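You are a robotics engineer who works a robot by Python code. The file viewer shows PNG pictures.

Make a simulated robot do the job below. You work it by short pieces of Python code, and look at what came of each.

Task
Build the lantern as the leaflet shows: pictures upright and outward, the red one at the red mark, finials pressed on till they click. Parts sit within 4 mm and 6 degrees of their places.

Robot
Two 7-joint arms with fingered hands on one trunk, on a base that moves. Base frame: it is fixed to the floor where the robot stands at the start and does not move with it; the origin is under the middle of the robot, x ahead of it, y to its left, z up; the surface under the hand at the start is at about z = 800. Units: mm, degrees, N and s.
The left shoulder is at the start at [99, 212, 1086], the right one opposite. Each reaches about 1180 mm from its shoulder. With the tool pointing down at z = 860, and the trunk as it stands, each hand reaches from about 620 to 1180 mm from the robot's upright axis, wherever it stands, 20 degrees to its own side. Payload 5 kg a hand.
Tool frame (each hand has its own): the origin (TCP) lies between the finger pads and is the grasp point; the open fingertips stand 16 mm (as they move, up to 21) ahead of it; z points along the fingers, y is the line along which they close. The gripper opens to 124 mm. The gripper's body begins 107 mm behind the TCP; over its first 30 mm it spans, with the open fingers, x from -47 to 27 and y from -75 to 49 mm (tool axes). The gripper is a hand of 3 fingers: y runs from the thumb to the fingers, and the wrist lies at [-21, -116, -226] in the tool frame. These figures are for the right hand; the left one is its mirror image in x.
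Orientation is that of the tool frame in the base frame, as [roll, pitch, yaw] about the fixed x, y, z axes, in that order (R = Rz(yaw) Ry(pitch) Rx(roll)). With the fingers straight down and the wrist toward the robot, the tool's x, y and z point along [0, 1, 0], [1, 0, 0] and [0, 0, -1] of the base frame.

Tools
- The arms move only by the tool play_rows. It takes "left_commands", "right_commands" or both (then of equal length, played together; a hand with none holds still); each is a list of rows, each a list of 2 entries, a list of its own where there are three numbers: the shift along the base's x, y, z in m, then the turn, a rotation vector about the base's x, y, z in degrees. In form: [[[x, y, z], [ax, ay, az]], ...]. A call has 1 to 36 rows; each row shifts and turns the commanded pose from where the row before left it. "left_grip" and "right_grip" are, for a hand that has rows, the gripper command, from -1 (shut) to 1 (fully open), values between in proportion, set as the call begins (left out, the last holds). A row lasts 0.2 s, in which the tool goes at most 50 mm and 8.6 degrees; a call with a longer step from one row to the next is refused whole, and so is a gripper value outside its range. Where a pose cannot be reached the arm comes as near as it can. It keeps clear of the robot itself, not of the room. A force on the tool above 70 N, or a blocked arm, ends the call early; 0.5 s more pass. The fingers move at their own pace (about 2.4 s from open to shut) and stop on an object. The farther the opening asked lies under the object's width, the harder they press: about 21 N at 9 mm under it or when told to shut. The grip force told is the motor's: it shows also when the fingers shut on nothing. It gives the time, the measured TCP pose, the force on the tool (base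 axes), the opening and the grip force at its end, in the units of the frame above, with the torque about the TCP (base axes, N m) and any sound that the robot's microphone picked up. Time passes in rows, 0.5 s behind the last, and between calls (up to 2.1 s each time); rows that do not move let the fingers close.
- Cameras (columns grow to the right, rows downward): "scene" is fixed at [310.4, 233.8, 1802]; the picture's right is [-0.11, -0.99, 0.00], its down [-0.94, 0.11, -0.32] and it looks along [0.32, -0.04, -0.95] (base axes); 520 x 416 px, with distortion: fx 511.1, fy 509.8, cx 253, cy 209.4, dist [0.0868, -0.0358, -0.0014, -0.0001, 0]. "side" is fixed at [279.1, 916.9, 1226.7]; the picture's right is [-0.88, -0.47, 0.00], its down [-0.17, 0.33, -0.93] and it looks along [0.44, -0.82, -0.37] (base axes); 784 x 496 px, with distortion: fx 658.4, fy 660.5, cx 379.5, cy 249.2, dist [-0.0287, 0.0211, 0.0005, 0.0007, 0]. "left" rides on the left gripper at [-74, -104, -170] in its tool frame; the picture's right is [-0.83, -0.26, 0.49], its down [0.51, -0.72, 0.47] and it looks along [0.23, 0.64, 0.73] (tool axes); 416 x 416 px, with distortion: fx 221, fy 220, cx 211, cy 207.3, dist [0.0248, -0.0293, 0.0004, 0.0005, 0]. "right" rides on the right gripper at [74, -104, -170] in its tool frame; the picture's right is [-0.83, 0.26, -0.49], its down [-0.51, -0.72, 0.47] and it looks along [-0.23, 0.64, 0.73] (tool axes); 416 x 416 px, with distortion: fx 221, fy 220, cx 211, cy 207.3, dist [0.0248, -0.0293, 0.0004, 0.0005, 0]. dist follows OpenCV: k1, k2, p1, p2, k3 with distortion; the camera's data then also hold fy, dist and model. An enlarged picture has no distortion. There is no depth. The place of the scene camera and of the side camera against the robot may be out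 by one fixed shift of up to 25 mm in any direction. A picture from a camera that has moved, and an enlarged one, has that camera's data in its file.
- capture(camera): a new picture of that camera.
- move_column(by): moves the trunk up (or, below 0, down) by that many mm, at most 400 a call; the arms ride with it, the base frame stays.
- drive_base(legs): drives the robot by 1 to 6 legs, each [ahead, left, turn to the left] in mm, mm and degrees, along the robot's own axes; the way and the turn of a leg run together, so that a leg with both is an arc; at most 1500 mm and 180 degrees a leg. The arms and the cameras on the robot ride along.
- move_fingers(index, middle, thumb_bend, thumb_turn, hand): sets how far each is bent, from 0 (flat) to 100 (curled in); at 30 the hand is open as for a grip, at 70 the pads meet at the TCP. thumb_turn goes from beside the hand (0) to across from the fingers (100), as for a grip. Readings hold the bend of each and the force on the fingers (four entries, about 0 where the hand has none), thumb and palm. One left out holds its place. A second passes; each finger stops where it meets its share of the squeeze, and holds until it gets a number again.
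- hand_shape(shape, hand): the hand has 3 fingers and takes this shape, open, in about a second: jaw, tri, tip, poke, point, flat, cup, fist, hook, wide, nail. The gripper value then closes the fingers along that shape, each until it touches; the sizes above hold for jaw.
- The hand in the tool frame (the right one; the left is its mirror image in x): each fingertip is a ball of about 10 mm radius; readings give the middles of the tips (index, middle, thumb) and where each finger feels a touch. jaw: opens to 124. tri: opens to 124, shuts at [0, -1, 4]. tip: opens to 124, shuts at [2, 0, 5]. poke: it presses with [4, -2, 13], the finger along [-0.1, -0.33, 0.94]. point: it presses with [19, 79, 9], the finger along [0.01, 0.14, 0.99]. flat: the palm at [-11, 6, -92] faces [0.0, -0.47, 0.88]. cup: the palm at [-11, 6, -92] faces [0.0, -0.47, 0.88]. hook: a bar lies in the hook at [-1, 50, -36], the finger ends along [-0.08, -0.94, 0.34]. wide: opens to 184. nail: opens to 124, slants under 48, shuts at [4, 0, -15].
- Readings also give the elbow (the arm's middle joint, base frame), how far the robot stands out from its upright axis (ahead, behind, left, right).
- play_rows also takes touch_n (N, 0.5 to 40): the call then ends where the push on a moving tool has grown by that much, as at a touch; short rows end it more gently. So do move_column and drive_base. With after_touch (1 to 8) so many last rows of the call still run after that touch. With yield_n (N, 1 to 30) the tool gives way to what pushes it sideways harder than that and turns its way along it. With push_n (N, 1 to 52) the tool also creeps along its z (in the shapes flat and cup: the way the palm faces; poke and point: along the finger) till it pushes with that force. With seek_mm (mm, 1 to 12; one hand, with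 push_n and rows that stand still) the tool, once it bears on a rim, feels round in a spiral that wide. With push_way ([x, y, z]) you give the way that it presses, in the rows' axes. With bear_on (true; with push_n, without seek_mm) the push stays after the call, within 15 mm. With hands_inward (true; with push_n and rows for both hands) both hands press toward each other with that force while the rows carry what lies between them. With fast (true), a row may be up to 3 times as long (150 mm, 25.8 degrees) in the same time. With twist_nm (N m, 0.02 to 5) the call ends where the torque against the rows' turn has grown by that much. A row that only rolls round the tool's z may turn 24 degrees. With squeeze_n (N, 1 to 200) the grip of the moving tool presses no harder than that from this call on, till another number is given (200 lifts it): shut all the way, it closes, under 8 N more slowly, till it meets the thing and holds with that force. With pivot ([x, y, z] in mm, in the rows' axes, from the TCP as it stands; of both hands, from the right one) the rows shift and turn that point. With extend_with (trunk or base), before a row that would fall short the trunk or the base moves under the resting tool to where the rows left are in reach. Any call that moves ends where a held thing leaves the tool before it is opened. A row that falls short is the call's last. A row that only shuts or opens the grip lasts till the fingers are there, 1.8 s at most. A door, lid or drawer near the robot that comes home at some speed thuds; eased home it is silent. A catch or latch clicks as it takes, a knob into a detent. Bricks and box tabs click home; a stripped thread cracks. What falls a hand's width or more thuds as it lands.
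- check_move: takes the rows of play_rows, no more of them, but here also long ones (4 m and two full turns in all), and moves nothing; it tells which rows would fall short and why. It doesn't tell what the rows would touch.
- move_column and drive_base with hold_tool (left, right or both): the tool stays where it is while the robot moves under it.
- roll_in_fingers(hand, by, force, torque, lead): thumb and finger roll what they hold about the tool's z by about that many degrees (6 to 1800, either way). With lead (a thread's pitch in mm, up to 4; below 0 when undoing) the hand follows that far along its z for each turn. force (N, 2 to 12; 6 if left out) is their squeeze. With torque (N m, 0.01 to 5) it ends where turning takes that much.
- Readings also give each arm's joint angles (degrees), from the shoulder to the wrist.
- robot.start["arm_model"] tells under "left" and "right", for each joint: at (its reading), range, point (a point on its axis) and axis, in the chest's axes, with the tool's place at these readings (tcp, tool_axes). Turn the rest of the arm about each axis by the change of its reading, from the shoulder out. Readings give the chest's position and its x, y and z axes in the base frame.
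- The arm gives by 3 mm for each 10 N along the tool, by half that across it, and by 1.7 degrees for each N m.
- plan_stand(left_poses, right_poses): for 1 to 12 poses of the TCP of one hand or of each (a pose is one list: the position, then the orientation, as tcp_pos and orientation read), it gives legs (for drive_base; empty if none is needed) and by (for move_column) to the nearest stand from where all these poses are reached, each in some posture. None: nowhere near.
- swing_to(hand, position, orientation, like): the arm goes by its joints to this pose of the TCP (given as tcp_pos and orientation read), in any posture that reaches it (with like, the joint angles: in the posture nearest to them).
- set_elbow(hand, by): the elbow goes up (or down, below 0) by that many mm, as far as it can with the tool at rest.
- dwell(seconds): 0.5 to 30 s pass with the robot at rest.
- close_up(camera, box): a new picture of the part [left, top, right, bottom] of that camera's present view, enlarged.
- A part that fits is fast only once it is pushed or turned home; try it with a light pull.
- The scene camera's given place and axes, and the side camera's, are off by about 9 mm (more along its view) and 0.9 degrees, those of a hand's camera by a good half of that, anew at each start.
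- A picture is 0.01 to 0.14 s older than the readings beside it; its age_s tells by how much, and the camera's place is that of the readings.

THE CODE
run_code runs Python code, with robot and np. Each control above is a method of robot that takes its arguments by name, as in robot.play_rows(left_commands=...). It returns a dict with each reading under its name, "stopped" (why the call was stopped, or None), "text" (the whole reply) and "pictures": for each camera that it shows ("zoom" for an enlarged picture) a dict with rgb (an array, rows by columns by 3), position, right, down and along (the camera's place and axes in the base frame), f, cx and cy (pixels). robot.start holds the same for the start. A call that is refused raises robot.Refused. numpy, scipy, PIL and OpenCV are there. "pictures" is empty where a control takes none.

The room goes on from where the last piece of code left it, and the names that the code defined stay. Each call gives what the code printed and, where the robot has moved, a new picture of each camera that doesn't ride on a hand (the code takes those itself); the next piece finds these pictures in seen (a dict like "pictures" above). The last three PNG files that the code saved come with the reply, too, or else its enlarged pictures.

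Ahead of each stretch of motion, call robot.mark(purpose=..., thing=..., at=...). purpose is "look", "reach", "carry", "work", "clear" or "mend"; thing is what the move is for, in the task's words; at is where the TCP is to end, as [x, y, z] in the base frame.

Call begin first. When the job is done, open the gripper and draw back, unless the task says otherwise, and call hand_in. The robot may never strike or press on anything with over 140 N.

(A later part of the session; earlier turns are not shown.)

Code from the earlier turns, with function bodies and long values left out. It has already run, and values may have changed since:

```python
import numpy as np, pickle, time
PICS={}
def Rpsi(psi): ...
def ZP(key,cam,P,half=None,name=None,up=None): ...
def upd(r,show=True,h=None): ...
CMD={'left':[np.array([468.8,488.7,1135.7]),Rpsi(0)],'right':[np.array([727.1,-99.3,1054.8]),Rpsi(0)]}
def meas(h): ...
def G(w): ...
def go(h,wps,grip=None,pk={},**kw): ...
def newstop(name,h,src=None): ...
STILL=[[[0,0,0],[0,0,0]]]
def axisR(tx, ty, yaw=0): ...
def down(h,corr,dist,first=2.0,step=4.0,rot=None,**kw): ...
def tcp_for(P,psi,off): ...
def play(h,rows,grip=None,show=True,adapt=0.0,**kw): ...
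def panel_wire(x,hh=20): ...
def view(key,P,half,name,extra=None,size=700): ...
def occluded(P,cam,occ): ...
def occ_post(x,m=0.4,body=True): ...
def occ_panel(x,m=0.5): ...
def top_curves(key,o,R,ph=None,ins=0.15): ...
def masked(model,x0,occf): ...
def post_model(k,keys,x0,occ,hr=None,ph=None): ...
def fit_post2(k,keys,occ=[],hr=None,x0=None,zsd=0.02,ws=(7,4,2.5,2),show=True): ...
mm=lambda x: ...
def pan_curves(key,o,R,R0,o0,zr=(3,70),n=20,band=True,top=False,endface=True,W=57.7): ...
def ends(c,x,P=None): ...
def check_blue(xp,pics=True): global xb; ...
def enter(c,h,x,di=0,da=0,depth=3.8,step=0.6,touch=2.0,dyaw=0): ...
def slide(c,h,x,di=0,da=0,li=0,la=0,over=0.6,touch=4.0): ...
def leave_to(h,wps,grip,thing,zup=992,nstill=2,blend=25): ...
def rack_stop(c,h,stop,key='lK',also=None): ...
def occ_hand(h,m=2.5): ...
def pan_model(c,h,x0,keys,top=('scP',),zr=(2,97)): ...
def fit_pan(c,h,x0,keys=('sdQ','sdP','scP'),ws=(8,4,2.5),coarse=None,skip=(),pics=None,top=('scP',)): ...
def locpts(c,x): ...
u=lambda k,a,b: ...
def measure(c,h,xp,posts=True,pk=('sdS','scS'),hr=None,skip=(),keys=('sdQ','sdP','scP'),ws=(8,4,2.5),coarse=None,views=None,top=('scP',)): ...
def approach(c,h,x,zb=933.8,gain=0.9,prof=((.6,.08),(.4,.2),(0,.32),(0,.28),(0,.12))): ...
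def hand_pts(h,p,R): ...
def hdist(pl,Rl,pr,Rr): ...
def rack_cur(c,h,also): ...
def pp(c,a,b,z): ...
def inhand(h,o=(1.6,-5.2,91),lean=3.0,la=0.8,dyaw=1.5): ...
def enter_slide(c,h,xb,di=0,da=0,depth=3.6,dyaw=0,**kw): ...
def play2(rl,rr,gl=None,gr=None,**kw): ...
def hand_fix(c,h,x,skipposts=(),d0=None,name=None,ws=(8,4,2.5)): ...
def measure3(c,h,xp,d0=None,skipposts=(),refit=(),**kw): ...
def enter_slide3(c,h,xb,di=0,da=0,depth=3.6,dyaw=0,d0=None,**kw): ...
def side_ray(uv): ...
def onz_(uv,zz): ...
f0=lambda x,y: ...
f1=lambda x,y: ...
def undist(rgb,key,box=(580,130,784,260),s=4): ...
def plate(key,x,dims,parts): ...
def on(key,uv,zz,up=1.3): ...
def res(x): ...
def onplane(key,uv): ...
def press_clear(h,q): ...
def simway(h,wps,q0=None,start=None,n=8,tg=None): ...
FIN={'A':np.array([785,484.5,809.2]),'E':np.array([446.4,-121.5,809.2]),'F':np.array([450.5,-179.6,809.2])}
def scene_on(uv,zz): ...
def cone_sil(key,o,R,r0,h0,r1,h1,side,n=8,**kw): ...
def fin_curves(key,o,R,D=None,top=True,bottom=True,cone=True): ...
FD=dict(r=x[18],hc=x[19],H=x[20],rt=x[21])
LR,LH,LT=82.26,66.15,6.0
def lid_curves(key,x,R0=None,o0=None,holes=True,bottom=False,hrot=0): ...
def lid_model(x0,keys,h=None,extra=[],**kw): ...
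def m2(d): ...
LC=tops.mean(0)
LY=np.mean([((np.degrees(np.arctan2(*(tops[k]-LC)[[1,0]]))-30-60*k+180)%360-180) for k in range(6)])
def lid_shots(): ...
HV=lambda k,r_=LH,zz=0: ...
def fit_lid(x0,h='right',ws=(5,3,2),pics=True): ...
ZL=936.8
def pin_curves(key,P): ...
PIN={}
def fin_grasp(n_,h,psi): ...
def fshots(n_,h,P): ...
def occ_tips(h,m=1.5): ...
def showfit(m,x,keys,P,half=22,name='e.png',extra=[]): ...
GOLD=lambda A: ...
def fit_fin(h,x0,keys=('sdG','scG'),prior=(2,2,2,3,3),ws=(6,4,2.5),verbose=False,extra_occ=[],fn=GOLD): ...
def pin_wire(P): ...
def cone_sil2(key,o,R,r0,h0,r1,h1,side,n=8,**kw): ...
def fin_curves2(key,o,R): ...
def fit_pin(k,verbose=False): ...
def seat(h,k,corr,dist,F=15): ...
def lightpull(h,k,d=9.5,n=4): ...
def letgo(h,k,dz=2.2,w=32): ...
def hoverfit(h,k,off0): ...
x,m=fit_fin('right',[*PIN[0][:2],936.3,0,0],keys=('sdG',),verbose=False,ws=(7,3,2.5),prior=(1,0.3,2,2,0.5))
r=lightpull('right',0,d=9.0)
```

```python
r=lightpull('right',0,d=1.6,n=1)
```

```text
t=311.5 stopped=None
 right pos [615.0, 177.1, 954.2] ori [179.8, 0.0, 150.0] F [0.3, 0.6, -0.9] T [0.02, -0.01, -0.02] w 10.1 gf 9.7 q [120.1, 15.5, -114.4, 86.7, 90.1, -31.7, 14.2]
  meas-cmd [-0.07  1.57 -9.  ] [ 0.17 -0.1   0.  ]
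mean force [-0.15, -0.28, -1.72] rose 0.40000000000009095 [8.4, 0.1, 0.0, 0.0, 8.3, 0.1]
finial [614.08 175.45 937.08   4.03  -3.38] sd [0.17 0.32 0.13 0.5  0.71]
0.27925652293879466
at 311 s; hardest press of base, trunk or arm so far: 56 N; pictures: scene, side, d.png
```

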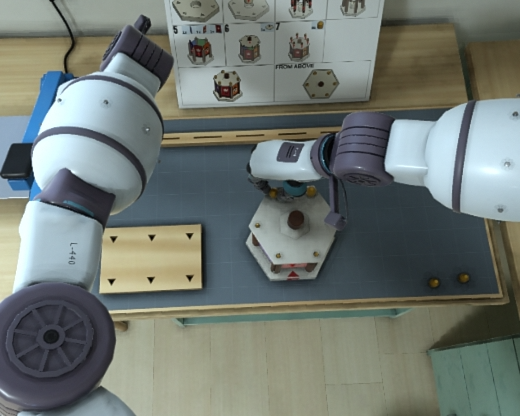

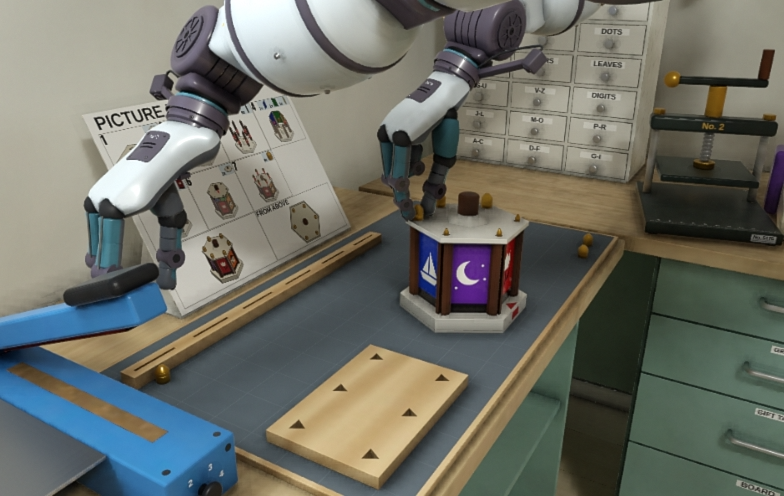

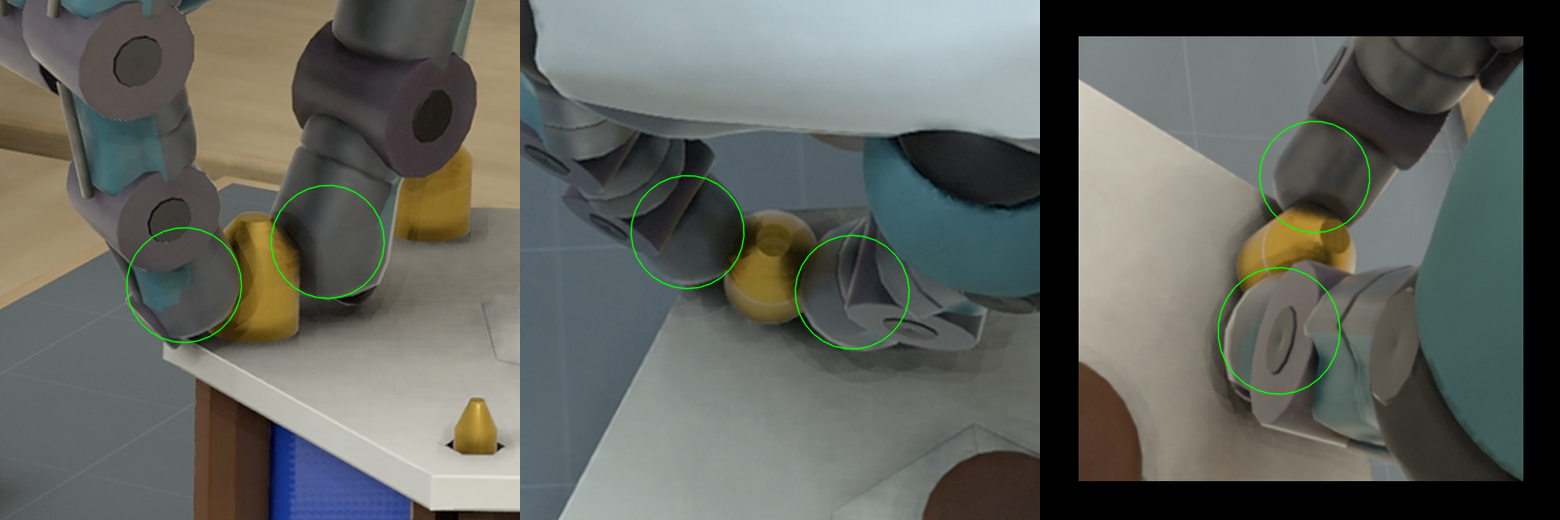

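```python
CMD['right'][0][2]=953.6
p0=CMD['right'][0].copy()
print('right park')
wR=[([p0[0],p0[1],1000],60),([680,40,1060],50),([740,-150,1100],35)]
simway('right',wR); qR=simway.q
print('right to E,F (for comparison)')
simway('right',[([p0[0],p0[1],1000],60),([500,-60,1000],40),([446,-121,900],30),([446,-121,826],30),([450,-180,826],30)])
print('left')
gA=tcp_for(FIN['A']*[1,1,0]+[0,0,821.8],89.5,[-2.2,-0.4,4.3]); print(gA)
for psi1 in (40,20):
    simway('left',[(gA+[0,0,22],89.5),(gA,89.5),(gA+[0,0,70],89.5),([700,380,985],65),([570,225,990],psi1),([557,211,953],psi1)],tg=PIN[1])
```

```text
right park
[ 615.  176. 1000.] 20 [ 123.   16. -113.   88.   93.  -35.   13.] sealer 492 lantern 162 press 216 cabinet 242 ([285, 95], array([ 384., -311., 1361.]))
[ 680.   40. 1060.] 20 [ 127.   27. -112.   87.   98.  -39.    9.] sealer 524 lantern 214 press 209 cabinet 168 ([286, 131], array([ 351., -399., 1384.]))
[ 740. -150. 1100.] 20 [ 130.   39. -113.   83.  101.  -43.    7.] sealer 665 lantern 325 press 167 cabinet 125 ([286, 166], array([ 299., -486., 1391.]))
right to E,F (for comparison)
[ 615.  176. 1000.] 20 [ 123.   16. -113.   88.   93.  -35.   13.] sealer 492 lantern 162 press 216 cabinet 242 ([285, 95], array([ 384., -311., 1361.]))
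[ 500.  -60. 1000.] 20 [ 133.   45. -123.  122.   62.  -39.   51.] sealer 538 lantern 209 press 159 cabinet 125 ([286, 136], array([ 264., -527., 1395.]))
[ 446. -121.  900.] 10 [ 121.   54. -124.  128.   38.  -45.   69.] sealer 744 lantern 317 press 81 cabinet 127 ([282, 136], array([ 228., -577., 1315.]))
[ 446. -121.  826.] 10 [ 112.   52. -124.  124.   29.  -43.   73.] sealer 777 lantern 288 press 34 cabinet 131 ([278, 131], array([ 241., -567., 1268.]))
[ 450. -180.  826.] 20 [ 115.   58. -127.  123.   31.  -37.   67.] sealer 785 lantern 295 press 26 cabinet 135 ([279, 144], array([ 199., -601., 1279.]))
left
[783.55 485.42 826.1 ]
[784. 485. 848.] 20 [ 107.   29. -117.   43.   72.  -78.  112.] sealer 147 lantern 178 press 750 cabinet 947 ([63, 98], array([ 351.,  415., 1234.]))
[784. 485. 826.] 20 [ 105.   27. -117.   40.   72.  -76.  112.] sealer 141 lantern 163 press 750 cabinet 944 ([49, 92], array([ 353.,  406., 1219.]))
[784. 485. 896.] 20 [ 111.   31. -117.   47.   72.  -81.  112.] sealer 144 lantern 170 press 750 cabinet 946 ([95, 107], array([ 346.,  430., 1264.]))
[700. 380. 985.] 20 [ 125.   43. -119.   86.   65.  -82.  113.] sealer 179 lantern 211 press 750 cabinet 869 ([157, 73], array([ 283.,  519., 1351.]))
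[570. 225. 990.] 20 [ 128.   45. -119.  115.   57.  -83.  115.] sealer 287 lantern 186 press 624 cabinet 751 ([203, -17], array([ 269.,  531., 1371.]))
[557. 211. 953.] 20 [ 125.   43. -121.  116.   55.  -83.  119.] sealer 364 lantern 160 press 601 cabinet 737 ([184, 6], array([ 281.,  521., 1354.]))
[784. 485. 848.] 20 [ 107.   29. -117.   43.   72.  -78.  112.] sealer 147 lantern 178 press 750 cabinet 947 ([63, 98], array([ 351.,  415., 1234.]))
[784. 485. 826.] 20 [ 105.   27. -117.   40.   72.  -76.  112.] sealer 141 lantern 163 press 750 cabinet 944 ([49, 92], array([ 353.,  406., 1219.]))
[784. 485. 896.] 20 [ 111.   31. -117.   47.   72.  -81.  112.] sealer 144 lantern 170 press 750 cabinet 946 ([95, 107], array([ 346.,  430., 1264.]))
[700. 380. 985.] 20 [ 125.   43. -119.   86.   65.  -82.  113.] sealer 179 lantern 211 press 750 cabinet 869 ([157, 73], array([ 283.,  519., 1351.]))
[570. 225. 990.] 20 [ 130.   50. -121.  117.   52.  -70.   98.] sealer 286 lantern 192 press 660 cabinet 790 ([191, -22], array([ 239.,  561., 1369.]))
[557. 211. 953.] 20 [ 126.   49. -122.  118.   48.  -70.  102.] sealer 359 lantern 169 press 638 cabinet 776 ([174, 4], array([ 252.,  553., 1352.]))
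at 311 s; hardest press of base, trunk or arm so far: 56 N; pictures: none, as the robot has not moved
```

```python
print('left to pin 1 with psi 0,-20')
for psi1 in (0,-20):
    simway('left',[(gA,89.5),(gA+[0,0,70],89.5),([700,380,985],55),([570,225,990],psi1),([557,211,953],psi1)],tg=PIN[1]); 
q1=simway.q
for psi in (-20,-45,-70):
    print('psi',psi)
    simway('left',[([557,211,990],-20),([470,20,990],psi),([446,-121,900],psi),([446,-121,826],psi),([450,-180,826],psi),([450,-180,900],psi),([470,40,990],psi),([495,115,953],psi),([499,181,953],psi)],q0=q1,start=[np.array([557,211,953.]),Rpsi(-20)],tg=FIN['E'])
```

```text
left to pin 1 with psi 0,-20
[784. 485. 826.] 20 [ 105.   27. -117.   40.   72.  -76.  112.] sealer 141 lantern 163 press 750 cabinet 944 ([49, 92], array([ 353.,  406., 1219.]))
[784. 485. 896.] 20 [ 111.   31. -117.   47.   72.  -81.  112.] sealer 144 lantern 170 press 750 cabinet 946 ([95, 107], array([ 346.,  430., 1264.]))
[700. 380. 985.] 20 [ 126.   46. -120.   89.   62.  -77.  105.] sealer 179 lantern 211 press 750 cabinet 882 ([152, 84], array([ 270.,  534., 1353.]))
[570. 225. 990.] 20 [ 130.   55. -122.  117.   53.  -56.   78.] sealer 284 lantern 202 press 700 cabinet 831 ([177, -13], array([ 211.,  586., 1364.]))
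[557. 211. 953.] 20 [ 127.   53. -122.  118.   48.  -56.   82.] sealer 346 lantern 178 press 678 cabinet 817 ([159, -1], array([ 223.,  579., 1347.]))
[784. 485. 826.] 20 [ 105.   27. -117.   40.   72.  -76.  112.] sealer 141 lantern 163 press 750 cabinet 944 ([49, 92], array([ 353.,  406., 1219.]))
[784. 485. 896.] 20 [ 111.   31. -117.   47.   72.  -81.  112.] sealer 144 lantern 170 press 750 cabinet 946 ([95, 107], array([ 346.,  430., 1264.]))
[700. 380. 985.] 20 [ 126.   46. -120.   89.   62.  -77.  105.] sealer 179 lantern 211 press 750 cabinet 882 ([152, 84], array([ 270.,  534., 1353.]))
[570. 225. 990.] 20 [ 132.   57. -123.  114.   63.  -42.   51.] sealer 283 lantern 208 press 738 cabinet 869 ([163, 17], array([ 194.,  599., 1364.]))
[557. 211. 953.] 20 [ 128.   56. -124.  116.   56.  -42.   57.] sealer 328 lantern 186 press 717 cabinet 855 ([144, 13], array([ 204.,  595., 1347.]))
psi -20
[557. 211. 990.] 20 [ 131.   57. -123.  117.   60.  -44.   54.] sealer 331 lantern 190 press 718 cabinet 855 ([155, 194], array([ 196.,  598., 1364.]))
[470.  20. 990.] 10 [ 126.   39. -116.  127.   49.  -60.   83.] sealer 359 lantern 211 press 534 cabinet 670 ([212, 6], array([ 303.,  490., 1368.]))
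[ 446. -121.  900.] 10 [ 115.   20. -115.  119.   40.  -67.   96.] sealer 389 lantern 193 press 380 cabinet 534 ([191, -8], array([ 380.,  345., 1297.]))
[ 446. -121.  826.] 20 [ 109.   18. -118.  114.   33.  -65.   98.] sealer 366 lantern 142 press 371 cabinet 534 ([137, 13], array([ 381.,  335., 1246.]))
[ 450. -180.  826.] 20 [ 108.   12. -116.  109.   36.  -66.   98.] sealer 368 lantern 143 press 313 cabinet 476 ([154, -31], array([ 391.,  279., 1238.]))
[ 450. -180.  900.] 20 [ 114.   13. -113.  113.   42.  -68.   96.] sealer 393 lantern 156 press 315 cabinet 476 ([208, -48], array([ 393.,  290., 1288.]))
[470.  40. 990.] 10 [ 126.   42. -116.  128.   49.  -59.   81.] sealer 394 lantern 202 press 354 cabinet 506 ([203, 24], array([ 289.,  510., 1364.]))
[495. 115. 953.] 10 [ 125.   50. -120.  125.   46.  -52.   74.] sealer 377 lantern 188 press 563 cabinet 700 ([155, 105], array([ 247.,  559., 1342.]))
[499. 181. 953.] 10 [ 127.   57. -123.  125.   49.  -47.   66.] sealer 364 lantern 188 press 629 cabinet 771 ([135, 167], array([ 197.,  600., 1342.]))
psi -45
[557. 211. 990.] 20 [ 131.   57. -123.  117.   60.  -44.   54.] sealer 331 lantern 190 press 718 cabinet 855 ([155, 194], array([ 196.,  598., 1364.]))
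[470.  20. 990.] 20 [ 129.   42. -120.  124.   60.  -40.   52.] sealer 356 lantern 208 press 571 cabinet 704 ([207, 39], array([ 284.,  511., 1380.]))
[ 446. -121.  900.] 20 [ 116.   25. -115.  117.   44.  -48.   69.] sealer 378 lantern 179 press 415 cabinet 566 ([177, -26], array([ 367.,  384., 1298.]))
[ 446. -121.  826.] 20 [ 109.   23. -117.  113.   36.  -46.   71.] sealer 350 lantern 124 press 405 cabinet 566 ([119, -16], array([ 368.,  376., 1243.]))
[ 450. -180.  826.] 20 [ 108.   17. -115.  108.   38.  -48.   72.] sealer 351 lantern 124 press 347 cabinet 507 ([137, -21], array([ 384.,  320., 1235.]))
[ 450. -180.  900.] 20 [ 114.   18. -113.  112.   46.  -50.   70.] sealer 370 lantern 135 press 349 cabinet 507 ([194, -39], array([ 385.,  328., 1290.]))
[470.  40. 990.] 10 [ 129.   44. -120.  124.   61.  -39.   49.] sealer 388 lantern 186 press 390 cabinet 537 ([199, 58], array([ 271.,  527., 1377.]))
[495. 115. 953.] 20 [ 129.   51. -125.  120.   64.  -33.   38.] sealer 361 lantern 177 press 599 cabinet 734 ([151, 144], array([ 235.,  567., 1361.]))
[499. 181. 953.] 20 [ 130.   58. -127.  119.   72.  -31.   24.] sealer 340 lantern 179 press 667 cabinet 806 ([128, 206], array([ 189.,  604., 1355.]))
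psi -70
[557. 211. 990.] 20 [ 131.   57. -123.  117.   60.  -44.   54.] sealer 331 lantern 190 press 718 cabinet 855 ([155, 194], array([ 196.,  598., 1364.]))
[470.  20. 990.] 20 [ 131.   41. -122.  117.   93.  -29.    2.] sealer 353 lantern 197 press 592 cabinet 721 ([209, 74], array([ 284.,  507., 1391.]))
[ 446. -121.  900.] 20 [ 120.   24. -120.  112.   66.  -28.   32.] sealer 396 lantern 163 press 435 cabinet 580 ([187, -26], array([ 366.,  383., 1331.]))
[ 446. -121.  826.] 20 [ 112.   23. -121.  108.   57.  -27.   34.] sealer 364 lantern 113 press 425 cabinet 580 ([124, -18], array([ 370.,  376., 1271.]))
[ 450. -180.  826.] 20 [ 111.   17. -119.  103.   58.  -29.   36.] sealer 365 lantern 112 press 367 cabinet 521 ([142, -32], array([ 385.,  323., 1262.]))
[ 450. -180.  900.] 20 [ 118.   18. -117.  107.   66.  -30.   34.] sealer 382 lantern 123 press 368 cabinet 521 ([204, -23], array([ 383.,  331., 1320.]))
[470.  40. 990.] 20 [ 132.   43. -124.  117.   95.  -29.   -2.] sealer 389 lantern 175 press 411 cabinet 553 ([204, 91], array([ 272.,  521., 1393.]))
[495. 115. 953.] 20 [ 127.   50. -123.  113.  103.  -30.  -19.] sealer 333 lantern 166 press 621 cabinet 751 ([147, 176], array([ 241.,  563., 1355.]))
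[499. 181. 953.] 20 [ 126.   57. -122.  112.  109.  -35.  -30.] sealer 308 lantern 169 press 690 cabinet 825 ([120, 236], array([ 198.,  600., 1339.]))
at 311 s; hardest press of base, trunk or arm so far: 56 N; pictures: none, as the robot has not moved
```

```python
letgo('right',0)
robot.mark(purpose='clear',thing='finial',at=[740.,-150.,1100.])
r=go('right',wR,pk=dict(blend=35)); print(r['right_elbow'])
ZP('sdL','side',[*LC[:2],940],half=90,name='a.png')
for k in (1,2,3): x,m=fit_pin(k)
for psi1 in (-10,-25,-40):
    simway('left',[(gA,89.5),(gA+[0,0,70],89.5),([700,380,985],45),([570,225,990],psi1),([557,211,966],psi1)],tg=PIN[1]); 
```

```text
set down [0.3, 0.2, -0.6]
open 31.2 [0.0, 0.1, 0.0, 0.1, 0.0, 0.0] [-0.1, -0.2, -0.7]
t=316.9 stopped=None
 right pos [740.4, -150.5, 1101.0] ori [179.8, -0.1, 125.0] F [-0.7, -0.4, -0.3] T [-0.01, -0.02, 0.03] w 31.3 gf 0.1 q [129.3, 39.4, -112.7, 82.7, 100.6, -43.3, 6.7]
  meas-cmd [ 0.4 -0.5  1. ] [ 0.2  -0.11 -0.  ]
[299.8, -491.0, 1392.4]
pin 1 [557.42 211.92 946.01] moved [-0.07  0.45 -0.05]
pin 2 [498.76 181.4  946.01] moved [-0.04  0.28 -0.05]
pin 3 [495.22 115.54 946.07] moved [-0.24  0.13  0.03]
[784. 485. 826.] 20 [ 105.   27. -117.   40.   72.  -76.  112.] sealer 142 lantern 162 press 750 cabinet 943 ([49, 91], array([ 352.,  404., 1219.]))
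[784. 485. 896.] 20 [ 111.   30. -117.   46.   72.  -81.  112.] sealer 144 lantern 169 press 750 cabinet 945 ([95, 105], array([ 346.,  428., 1264.]))
[700. 380. 985.] 20 [ 126.   48. -120.   91.   60.  -71.   97.] sealer 179 lantern 212 press 750 cabinet 898 ([146, 97], array([ 256.,  547., 1354.]))
[570. 225. 990.] 20 [ 130.   56. -122.  116.   56.  -49.   65.] sealer 281 lantern 210 press 719 cabinet 851 ([170, 1], array([ 200.,  594., 1363.]))
[557. 211. 966.] 20 [ 128.   55. -122.  118.   52.  -49.   70.] sealer 343 lantern 193 press 700 cabinet 837 ([161, 1], array([ 209.,  589., 1352.]))
[784. 485. 826.] 20 [ 105.   27. -117.   40.   72.  -76.  112.] sealer 142 lantern 162 press 750 cabinet 943 ([49, 91], array([ 352.,  404., 1219.]))
[784. 485. 896.] 20 [ 111.   30. -117.   46.   72.  -81.  112.] sealer 144 lantern 169 press 750 cabinet 945 ([95, 105], array([ 346.,  428., 1264.]))
[700. 380. 985.] 20 [ 126.   48. -120.   91.   60.  -71.   97.] sealer 179 lantern 212 press 750 cabinet 898 ([146, 97], array([ 256.,  547., 1354.]))
[570. 225. 990.] 20 [ 131.   57. -124.  113.   67.  -39.   43.] sealer 281 lantern 216 press 747 cabinet 878 ([160, 25], array([ 191.,  600., 1365.]))
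[557. 211. 966.] 20 [ 129.   57. -124.  115.   61.  -39.   48.] sealer 330 lantern 199 press 728 cabinet 864 ([150, 16], array([ 198.,  597., 1354.]))
[784. 485. 826.] 20 [ 105.   27. -117.   40.   72.  -76.  112.] sealer 142 lantern 162 press 750 cabinet 943 ([49, 91], array([ 352.,  404., 1219.]))
[784. 485. 896.] 20 [ 111.   30. -117.   46.   72.  -81.  112.] sealer 144 lantern 169 press 750 cabinet 945 ([95, 105], array([ 346.,  428., 1264.]))
[700. 380. 985.] 20 [ 126.   48. -120.   91.   60.  -71.   97.] sealer 179 lantern 212 press 750 cabinet 898 ([146, 97], array([ 256.,  547., 1354.]))
[570. 225. 990.] 20 [ 132.   57. -125.  109.   86.  -33.   14.] sealer 280 lantern 218 press 750 cabinet 898 ([150, 48], array([ 191.,  600., 1366.]))
[557. 211. 966.] 20 [ 130.   57. -125.  111.   79.  -32.   20.] sealer 312 lantern 203 press 750 cabinet 886 ([141, 34], array([ 197.,  597., 1359.]))
at 317 s; hardest press of base, trunk or arm so far: 56 N; pictures: scene, side, a.png
```

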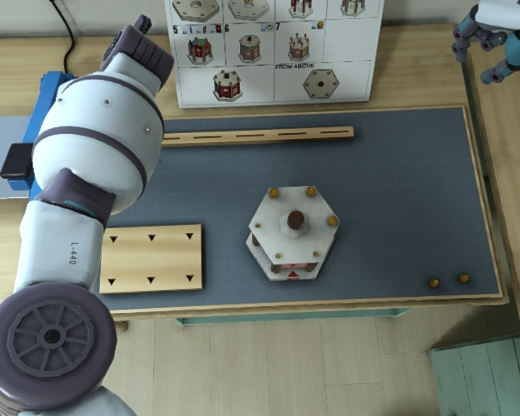

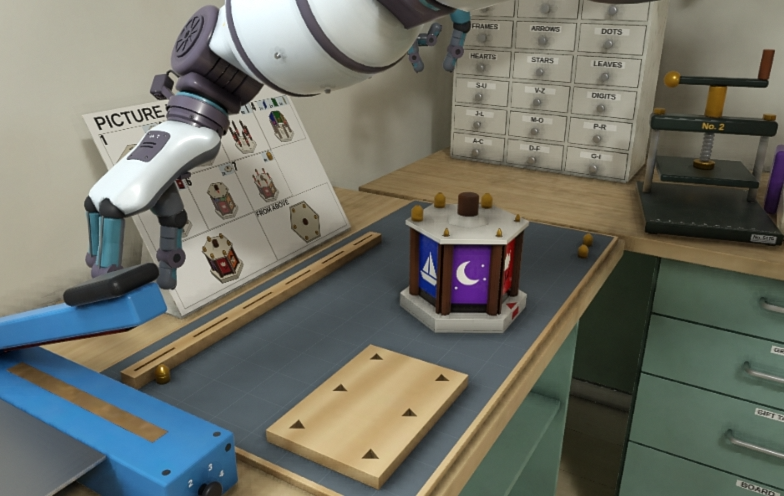

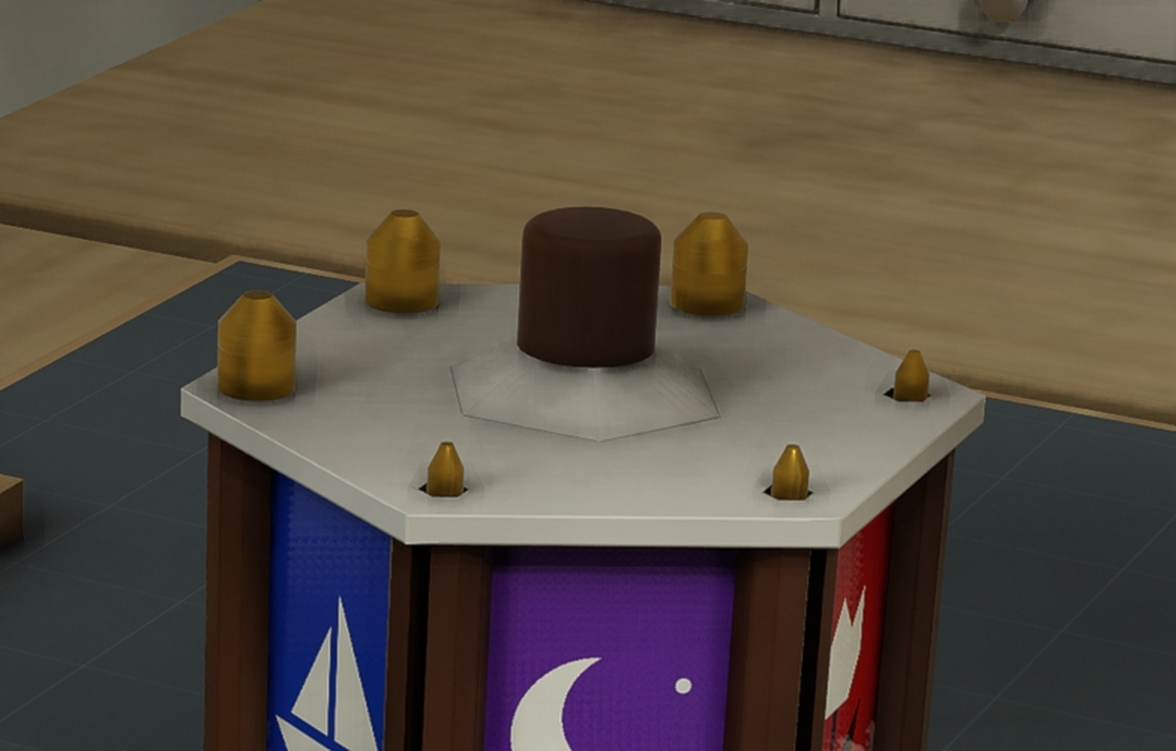

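```python
PIN[1]=np.array([557.45,211.85,946.0]); PIN[2]=np.array([498.77,181.3,946.0]); PIN[3]=np.array([495.3,115.5,946.05])
robot.mark(purpose='reach',thing='finial',at=[float(round(v)) for v in gA])
r=robot.hand_shape(shape='tip',hand='left'); upd(r,True,'left'); print(r['left_fingertips'],r['left_finger forces'],r['left_shape'])
assert r['stopped'] is None
print(CMD['left'][0])
```

```text
t=317.8 stopped=None
 left pos [785.0, 486.9, 928.9] ori [179.8, 0.0, 176.8] F [-0.6, 0.8, -0.4] T [0.03, -0.01, -0.03] w 111.7 gf 0.0 q [113.9, 32.1, -117.1, 49.8, 71.8, -81.5, 110.1]
[[0.4, 70.7, 2.4], [13.1, -6.0, -51.8], [0.5, -71.1, 3.3]] [0.1, 0.1, 0.0, 0.1, 0.1, 0.0] tip
[785.74 485.   929.06]
at 318 s; hardest press of base, trunk or arm so far: 56 N; pictures: scene, side
```

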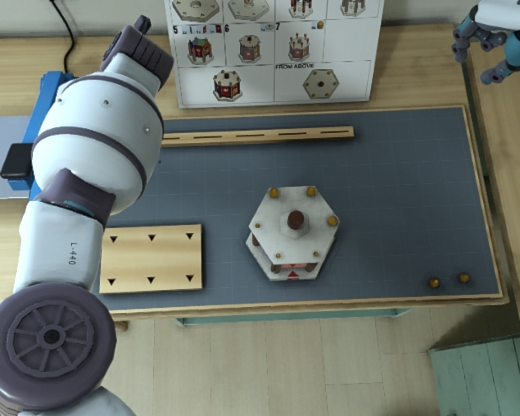

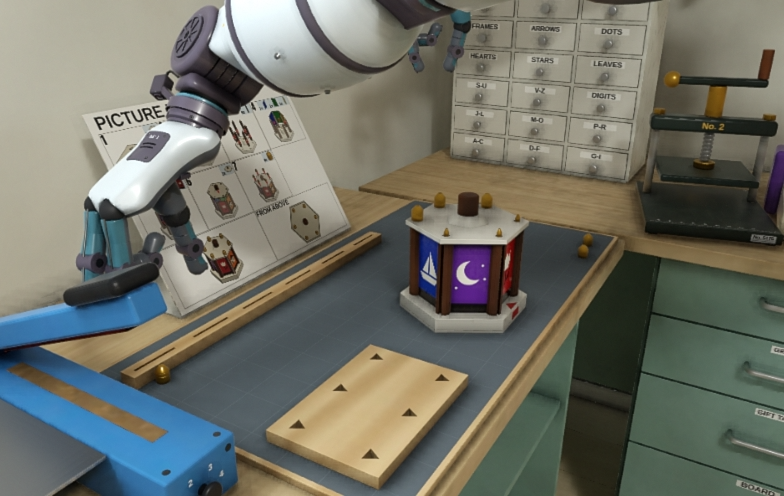

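```python
r=go('left',[(gA+[-0.3,-1.8,22],89.5)],grip=G(32),pk=dict(vmax=12)); print(r['left_fingertips'],r['left_elbow'])
s=fshots('A','left',FIN['A']*[1,1,0]+[0,0,828])
pm,Rme=meas('left'); print('finial in tool',Rme.T@(FIN['A']-pm))
```

```text
t=320.4 stopped=None
 left pos [782.6, 484.8, 846.3] ori [-180.0, 0.0, 179.3] F [0.3, -0.6, 1.3] T [0.0, 0.01, -0.01] w 33.5 gf 0.0 q [107.1, 28.7, -116.7, 42.7, 71.9, -77.7, 112.0]
  meas-cmd [-0.65  1.18 -1.8 ] [-0.   0.  -0.2]
[[-2.0, 25.4, 5.5], [13.4, -4.2, -57.2], [-0.7, -25.8, 2.7]] [347.9, 417.7, 1233.4]
finial in tool [-3.14  0.24 37.24]
at 320 s; hardest press of base, trunk or arm so far: 56 N; pictures: scene, side, d.png
```

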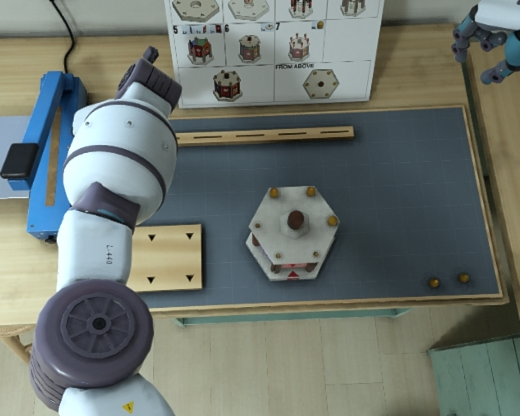

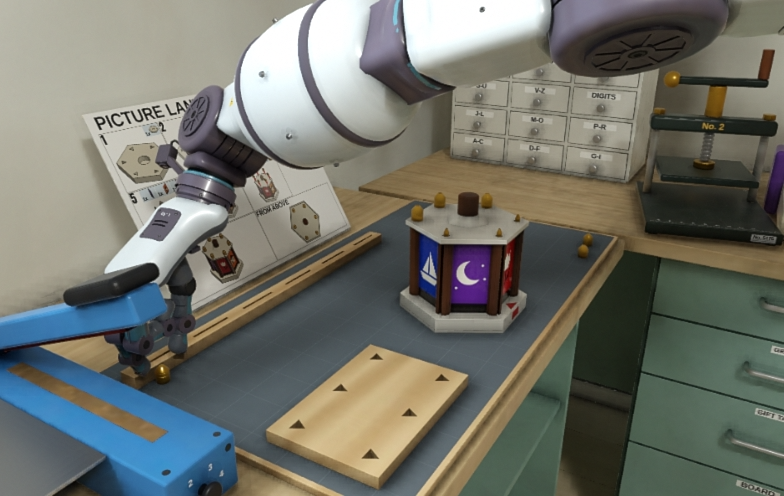

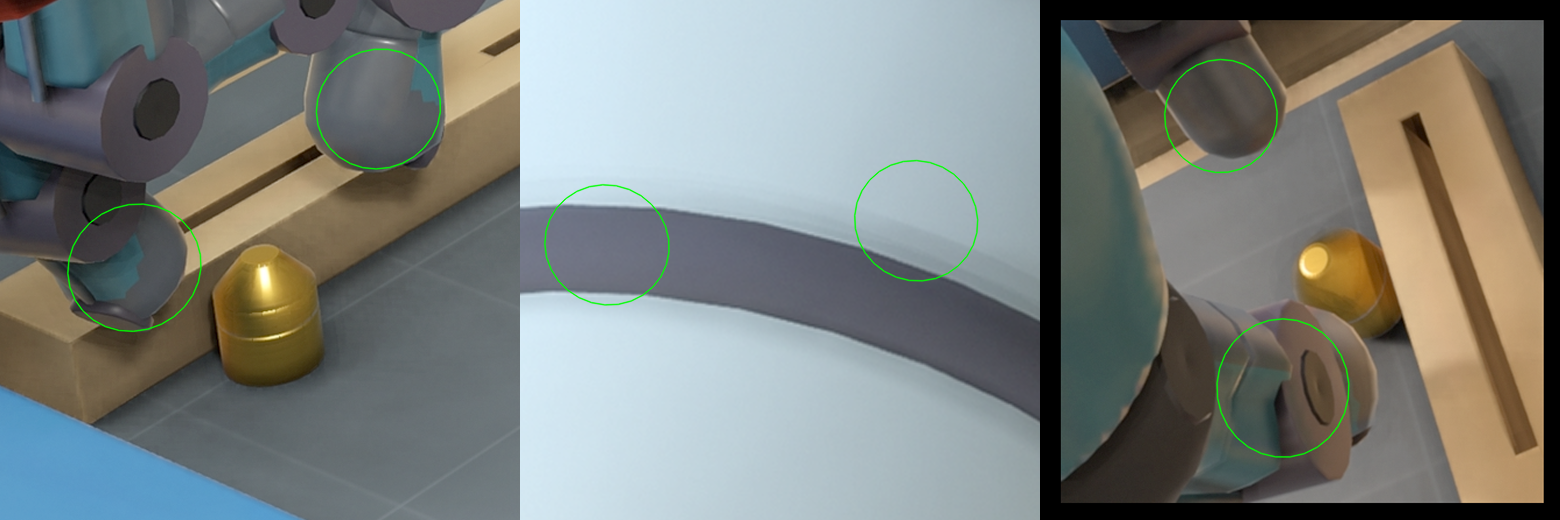

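```python
r=down('left',(0.2,0.0),20.2,first=4,step=3.3,rot=[0,0,-2.5],touch_n=4)
print(r['left_fingertips'],r['left_finger forces'])
s=fshots('A','left',FIN['A']*[1,1,0]+[0,0,820])
pm,Rme=meas('left'); print('finial in tool',Rme.T@(FIN['A']-pm))
```

```text
t=322.0 stopped=None
 left pos [782.9, 485.5, 827.3] ori [179.9, 0.0, 177.3] F [0.6, -0.6, 0.5] T [0.02, 0.02, -0.02] w 33.5 gf 0.0 q [105.5, 28.5, -116.4, 42.2, 70.9, -75.6, 111.0]
  meas-cmd [-0.55  1.88 -0.6 ] [ 0.1 -0.   0.3]
[[-2.0, 25.4, 5.5], [13.4, -4.2, -57.2], [-0.2, -26.9, 2.2]] [0.1, 0.1, 0.0, 0.0, 0.0, 0.1]
finial in tool [-2.86 -0.39 18.24]
at 322 s; hardest press of base, trunk or arm so far: 56 N; pictures: scene, side, d.png
```

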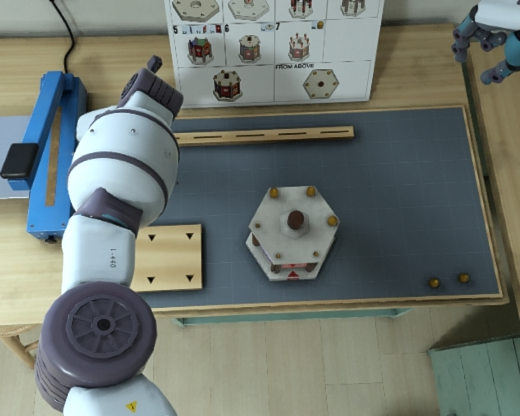

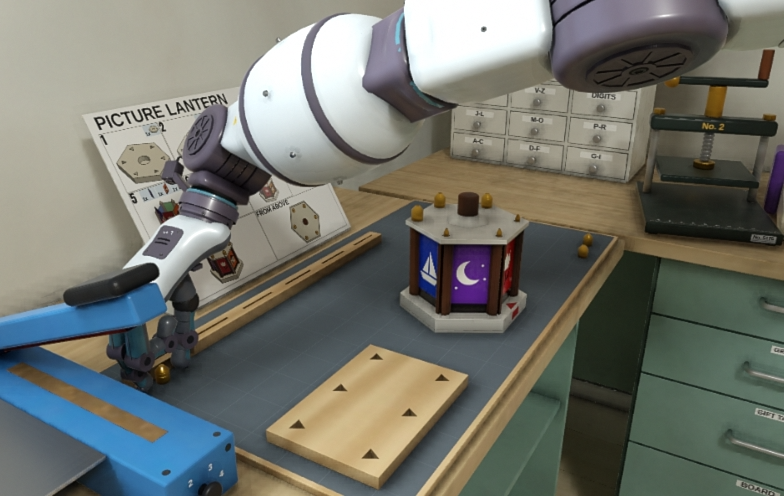

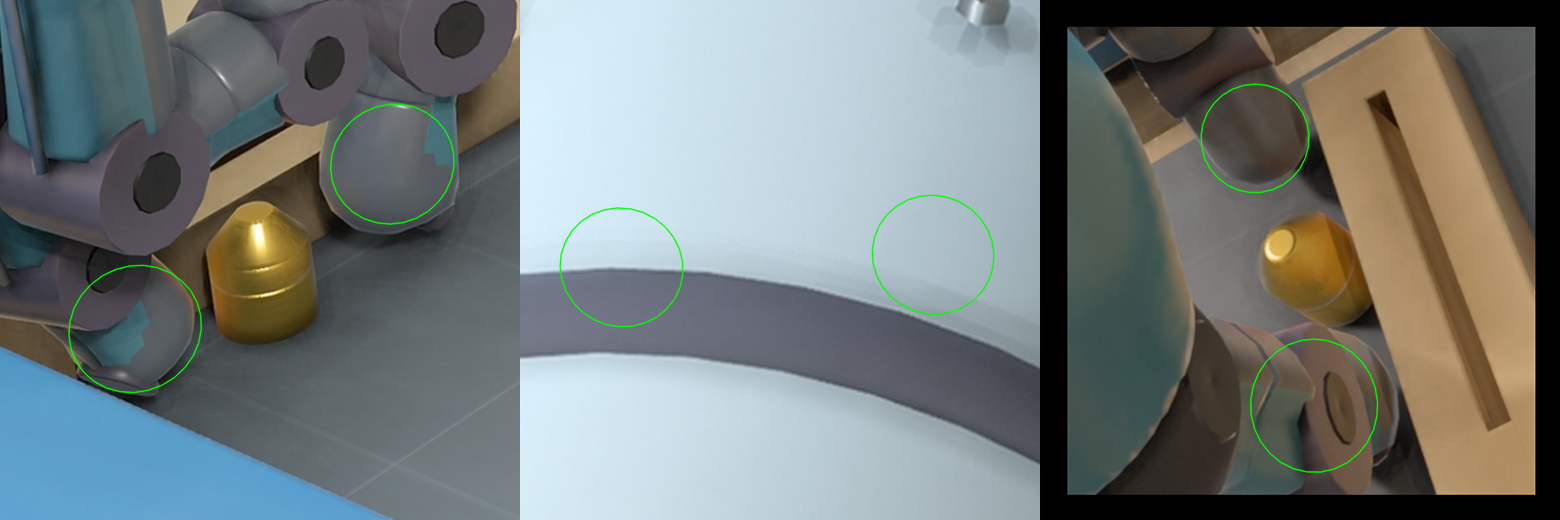

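```python
r=play('left',[[[0.0007,0.0,-0.0012],[0,0,0]]]+STILL*7,grip=G(7))
print(r['left_fingertips'],r['left_finger forces'],r.get('left_touch'))
s=fshots('A','left',FIN['A']*[1,1,0]+[0,0,820])
pm,Rme=meas('left'); print('finial in tool',Rme.T@(FIN['A']-pm))
```

```text
t=324.1 stopped=None
 left pos [785.0, 485.1, 826.5] ori [179.9, 0.1, 177.3] F [-0.9, 0.0, 1.1] T [-0.01, 0.01, -0.03] w 14.2 gf 17.4 q [105.3, 28.3, -116.3, 41.6, 70.9, -75.5, 110.8]
  meas-cmd [ 0.85  1.48 -0.2 ] [ 0.09 -0.1   0.3 ]
[[-2.5, 14.6, 5.5], [13.2, -4.1, -71.0], [-0.5, -15.5, 2.6]] [15.9, 0.0, 0.1, 0.1, 15.3, 0.1] [[-2.9, 8.8, 4.2], None, [-0.7, -6.8, 3.7]]
finial in tool [-0.72 -0.09 17.45]
at 324 s; hardest press of base, trunk or arm so far: 56 N; pictures: scene, side, d.png
```

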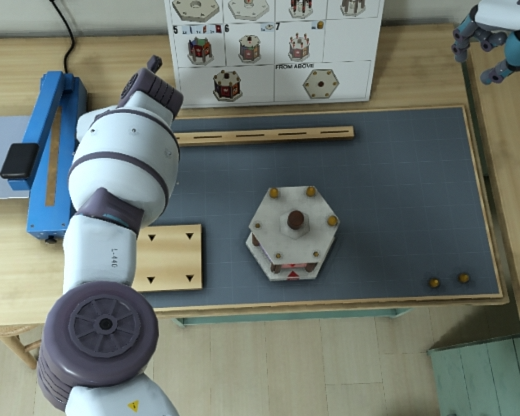

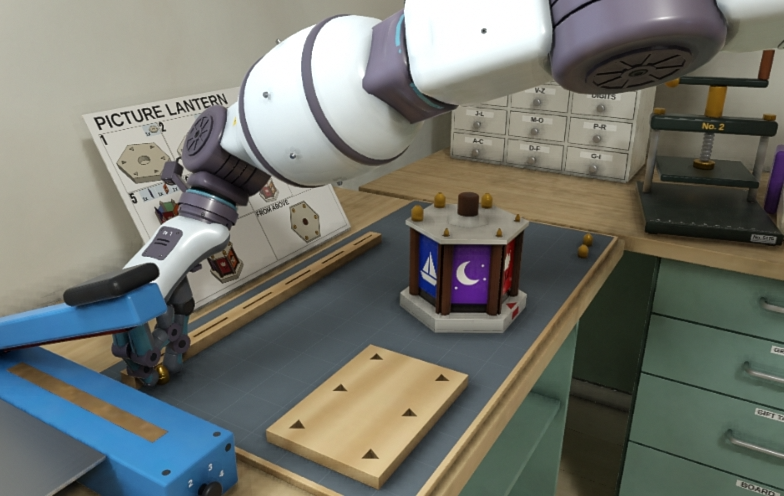

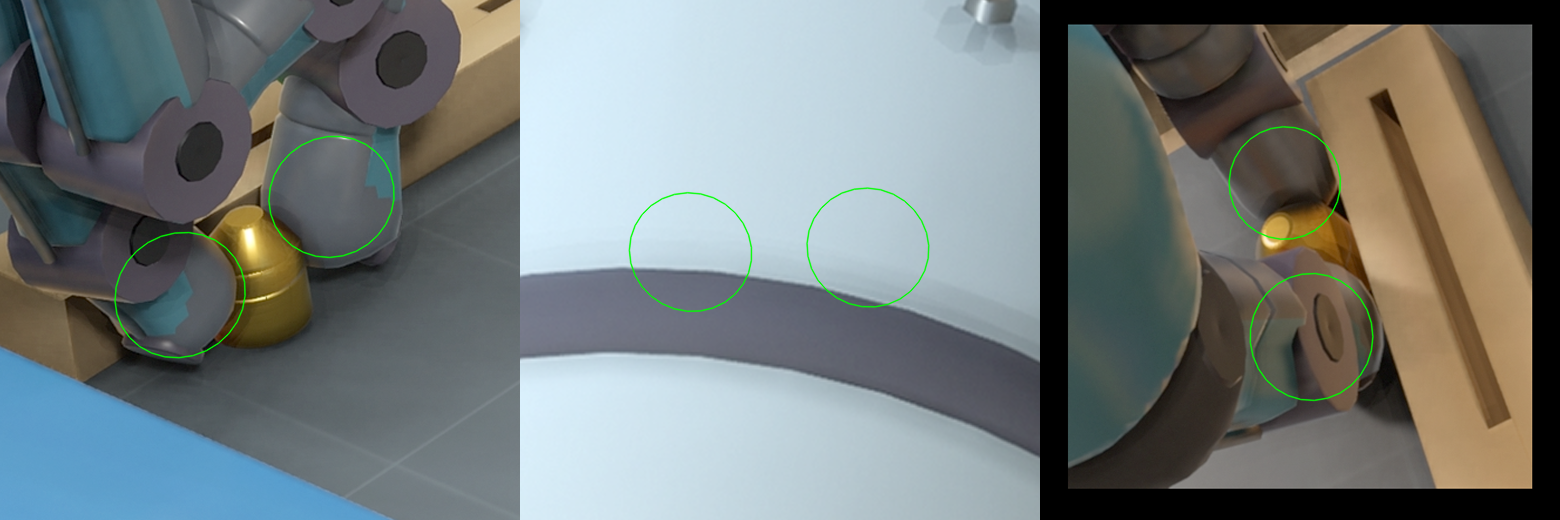

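```python
offA=np.array([-1.5,0.3,17.4])
tgt=tcp_for(PIN[1]+[0,0,5],-25,offA)-[0.3,1.8,-0.3]; p0=CMD['left'][0].copy(); print(tgt)
w=[([p0[0]-3,p0[1],890],87),([700,380,990],40),([tgt[0]+12,tgt[1]+16,994],-25),(tgt,-25)]
simway('left',w,tg=PIN[1])
robot.mark(purpose='carry',thing='finial',at=[float(round(v)) for v in tgt])
r=go('left',w,pk=dict(blend=25))
x=hoverfit('left',1,offA)
```

```text
[557.51 211.54 968.7 ]
[781. 484. 890.] 20 [ 111.   31. -116.   49.   71.  -80.  111.] sealer 144 lantern 170 press 750 cabinet 947 ([89, 108], array([ 341.,  436., 1263.]))
[700. 380. 990.] 20 [ 126.   49. -119.   92.   59.  -68.   93.] sealer 176 lantern 212 press 750 cabinet 906 ([145, 103], array([ 247.,  556., 1353.]))
[570. 228. 994.] 20 [ 131.   58. -122.  113.   68.  -40.   42.] sealer 281 lantern 223 press 750 cabinet 880 ([160, 27], array([ 187.,  603., 1360.]))
[558. 212. 969.] 20 [ 128.   57. -122.  115.   62.  -40.   47.] sealer 330 lantern 201 press 729 cabinet 864 ([150, 16], array([ 196.,  599., 1350.]))
t=328.6 stopped=None
 left pos [556.6, 212.6, 970.5] ori [179.7, 0.2, 64.8] F [-0.5, -0.5, -0.9] T [-0.04, -0.02, 0.02] w 14.4 gf 17.2 q [129.2, 57.5, -122.8, 115.2, 62.1, -39.4, 47.2]
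  meas-cmd [-0.91  1.06  1.8 ] [-0.31 -0.19 -0.2 ]
[[-2.5, 14.6, 5.5], [13.2, -2.3, -71.1], [-0.5, -15.5, 2.6]] [14.6, 0.1, 0.1, 0.0, 14.5, 0.1] [[-1.7, 9.3, 3.7], None, [-1.1, -7.1, 3.5]] [196.5, 601.2, 1348.1]
    sdG sil-1 13/14 in med -0.02
    sdG cone-1 8/8 in med 0.05
    sdG arc0 11/16 in med 0.16
    sdG arc20 8/9 in med 0.21
    scG sil+1 4/8 in med -0.20
    scG sil-1 0/7 in med 0.00
    scG arc0 1/5 in med 0.41
    scG arc14 0/10 in med 0.00
    scG arc20 0/12 in med 0.00
finial [556.2  213.26 952.01   4.48  -5.09] sd [0.09 0.14 0.07 0.48 0.61]
off from pin [-1.25  1.41  6.01] in tool [ 0.49 -0.74 18.49]
at 329 s; hardest press of base, trunk or arm so far: 56 N; pictures: scene, side, d.png, e.png
```

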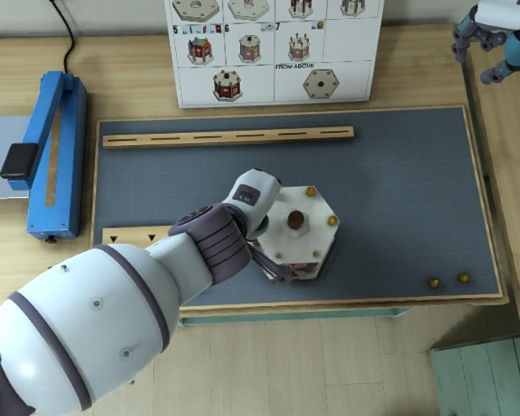

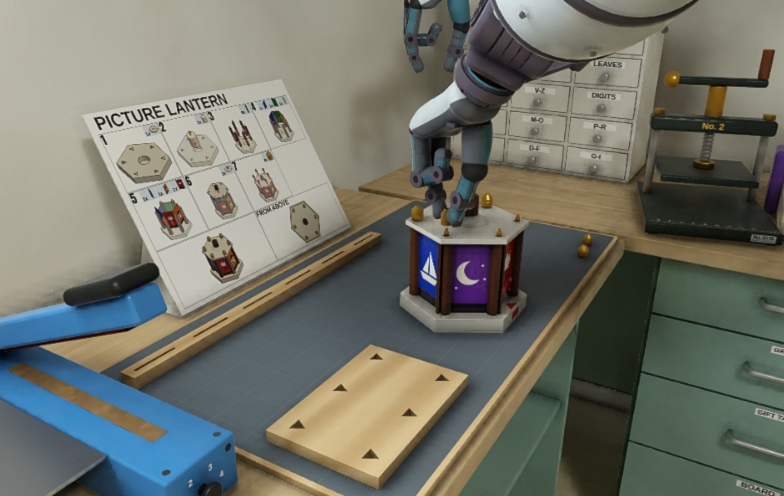

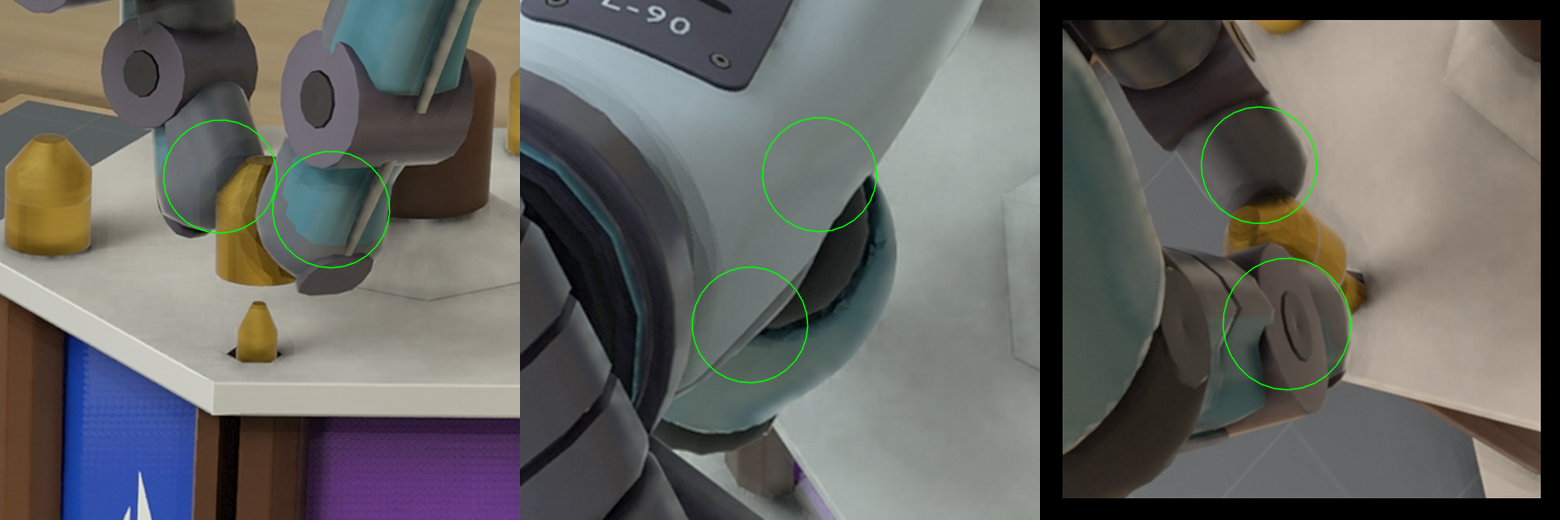

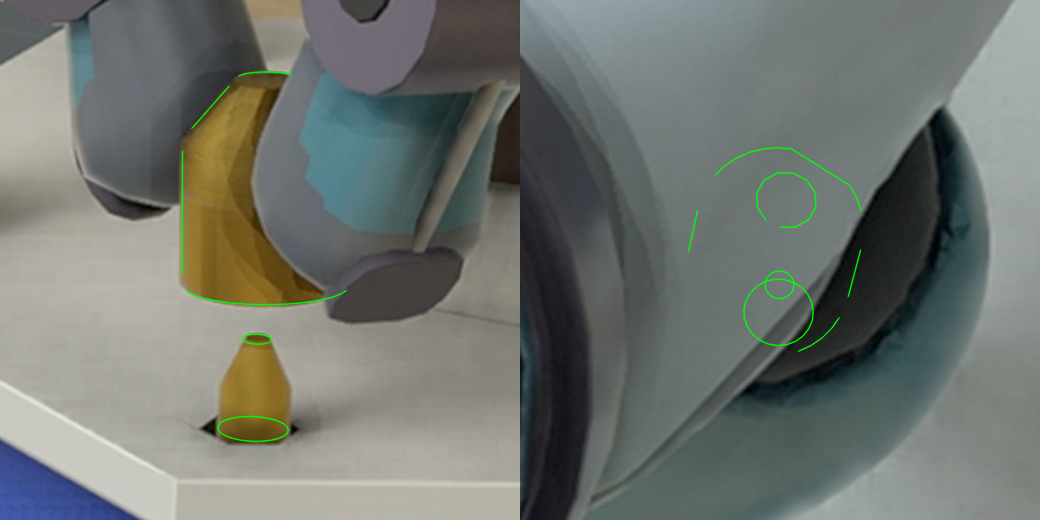

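```python
print(LC,LY,LH,LT,ZL)
s=newstop('G1','left'); ZP('hW','left',[*PIN[1][:2],940],half=110,name='a.png',up=2); PICS['hW']['stop']=s; ZP('hG','left',PIN[1]+[0,0,6],half=30); PICS['hG']['stop']=s
def fin_wire(x):
    R=axisR(x[3],x[4]); t=np.linspace(0,2*np.pi,30); ring=lambda r,z:x[:3]+np.stack([r*np.cos(t),r*np.sin(t),z+0*t],1)@R.T
    return [ring(FD['r'],0),ring(FD['r'],FD['hc']),ring(FD['rt'],FD['H'])]
view('hG',PIN[1]+[0,0,6],25,'b.png',fin_wire(x)+pin_wire(PIN[1]),700)
```

```text
[554.5 145.3 939.2] -2.8176947252575295 66.15 6.0 936.8
at 329 s; hardest press of base, trunk or arm so far: 56 N; pictures: a.png, b.png
```

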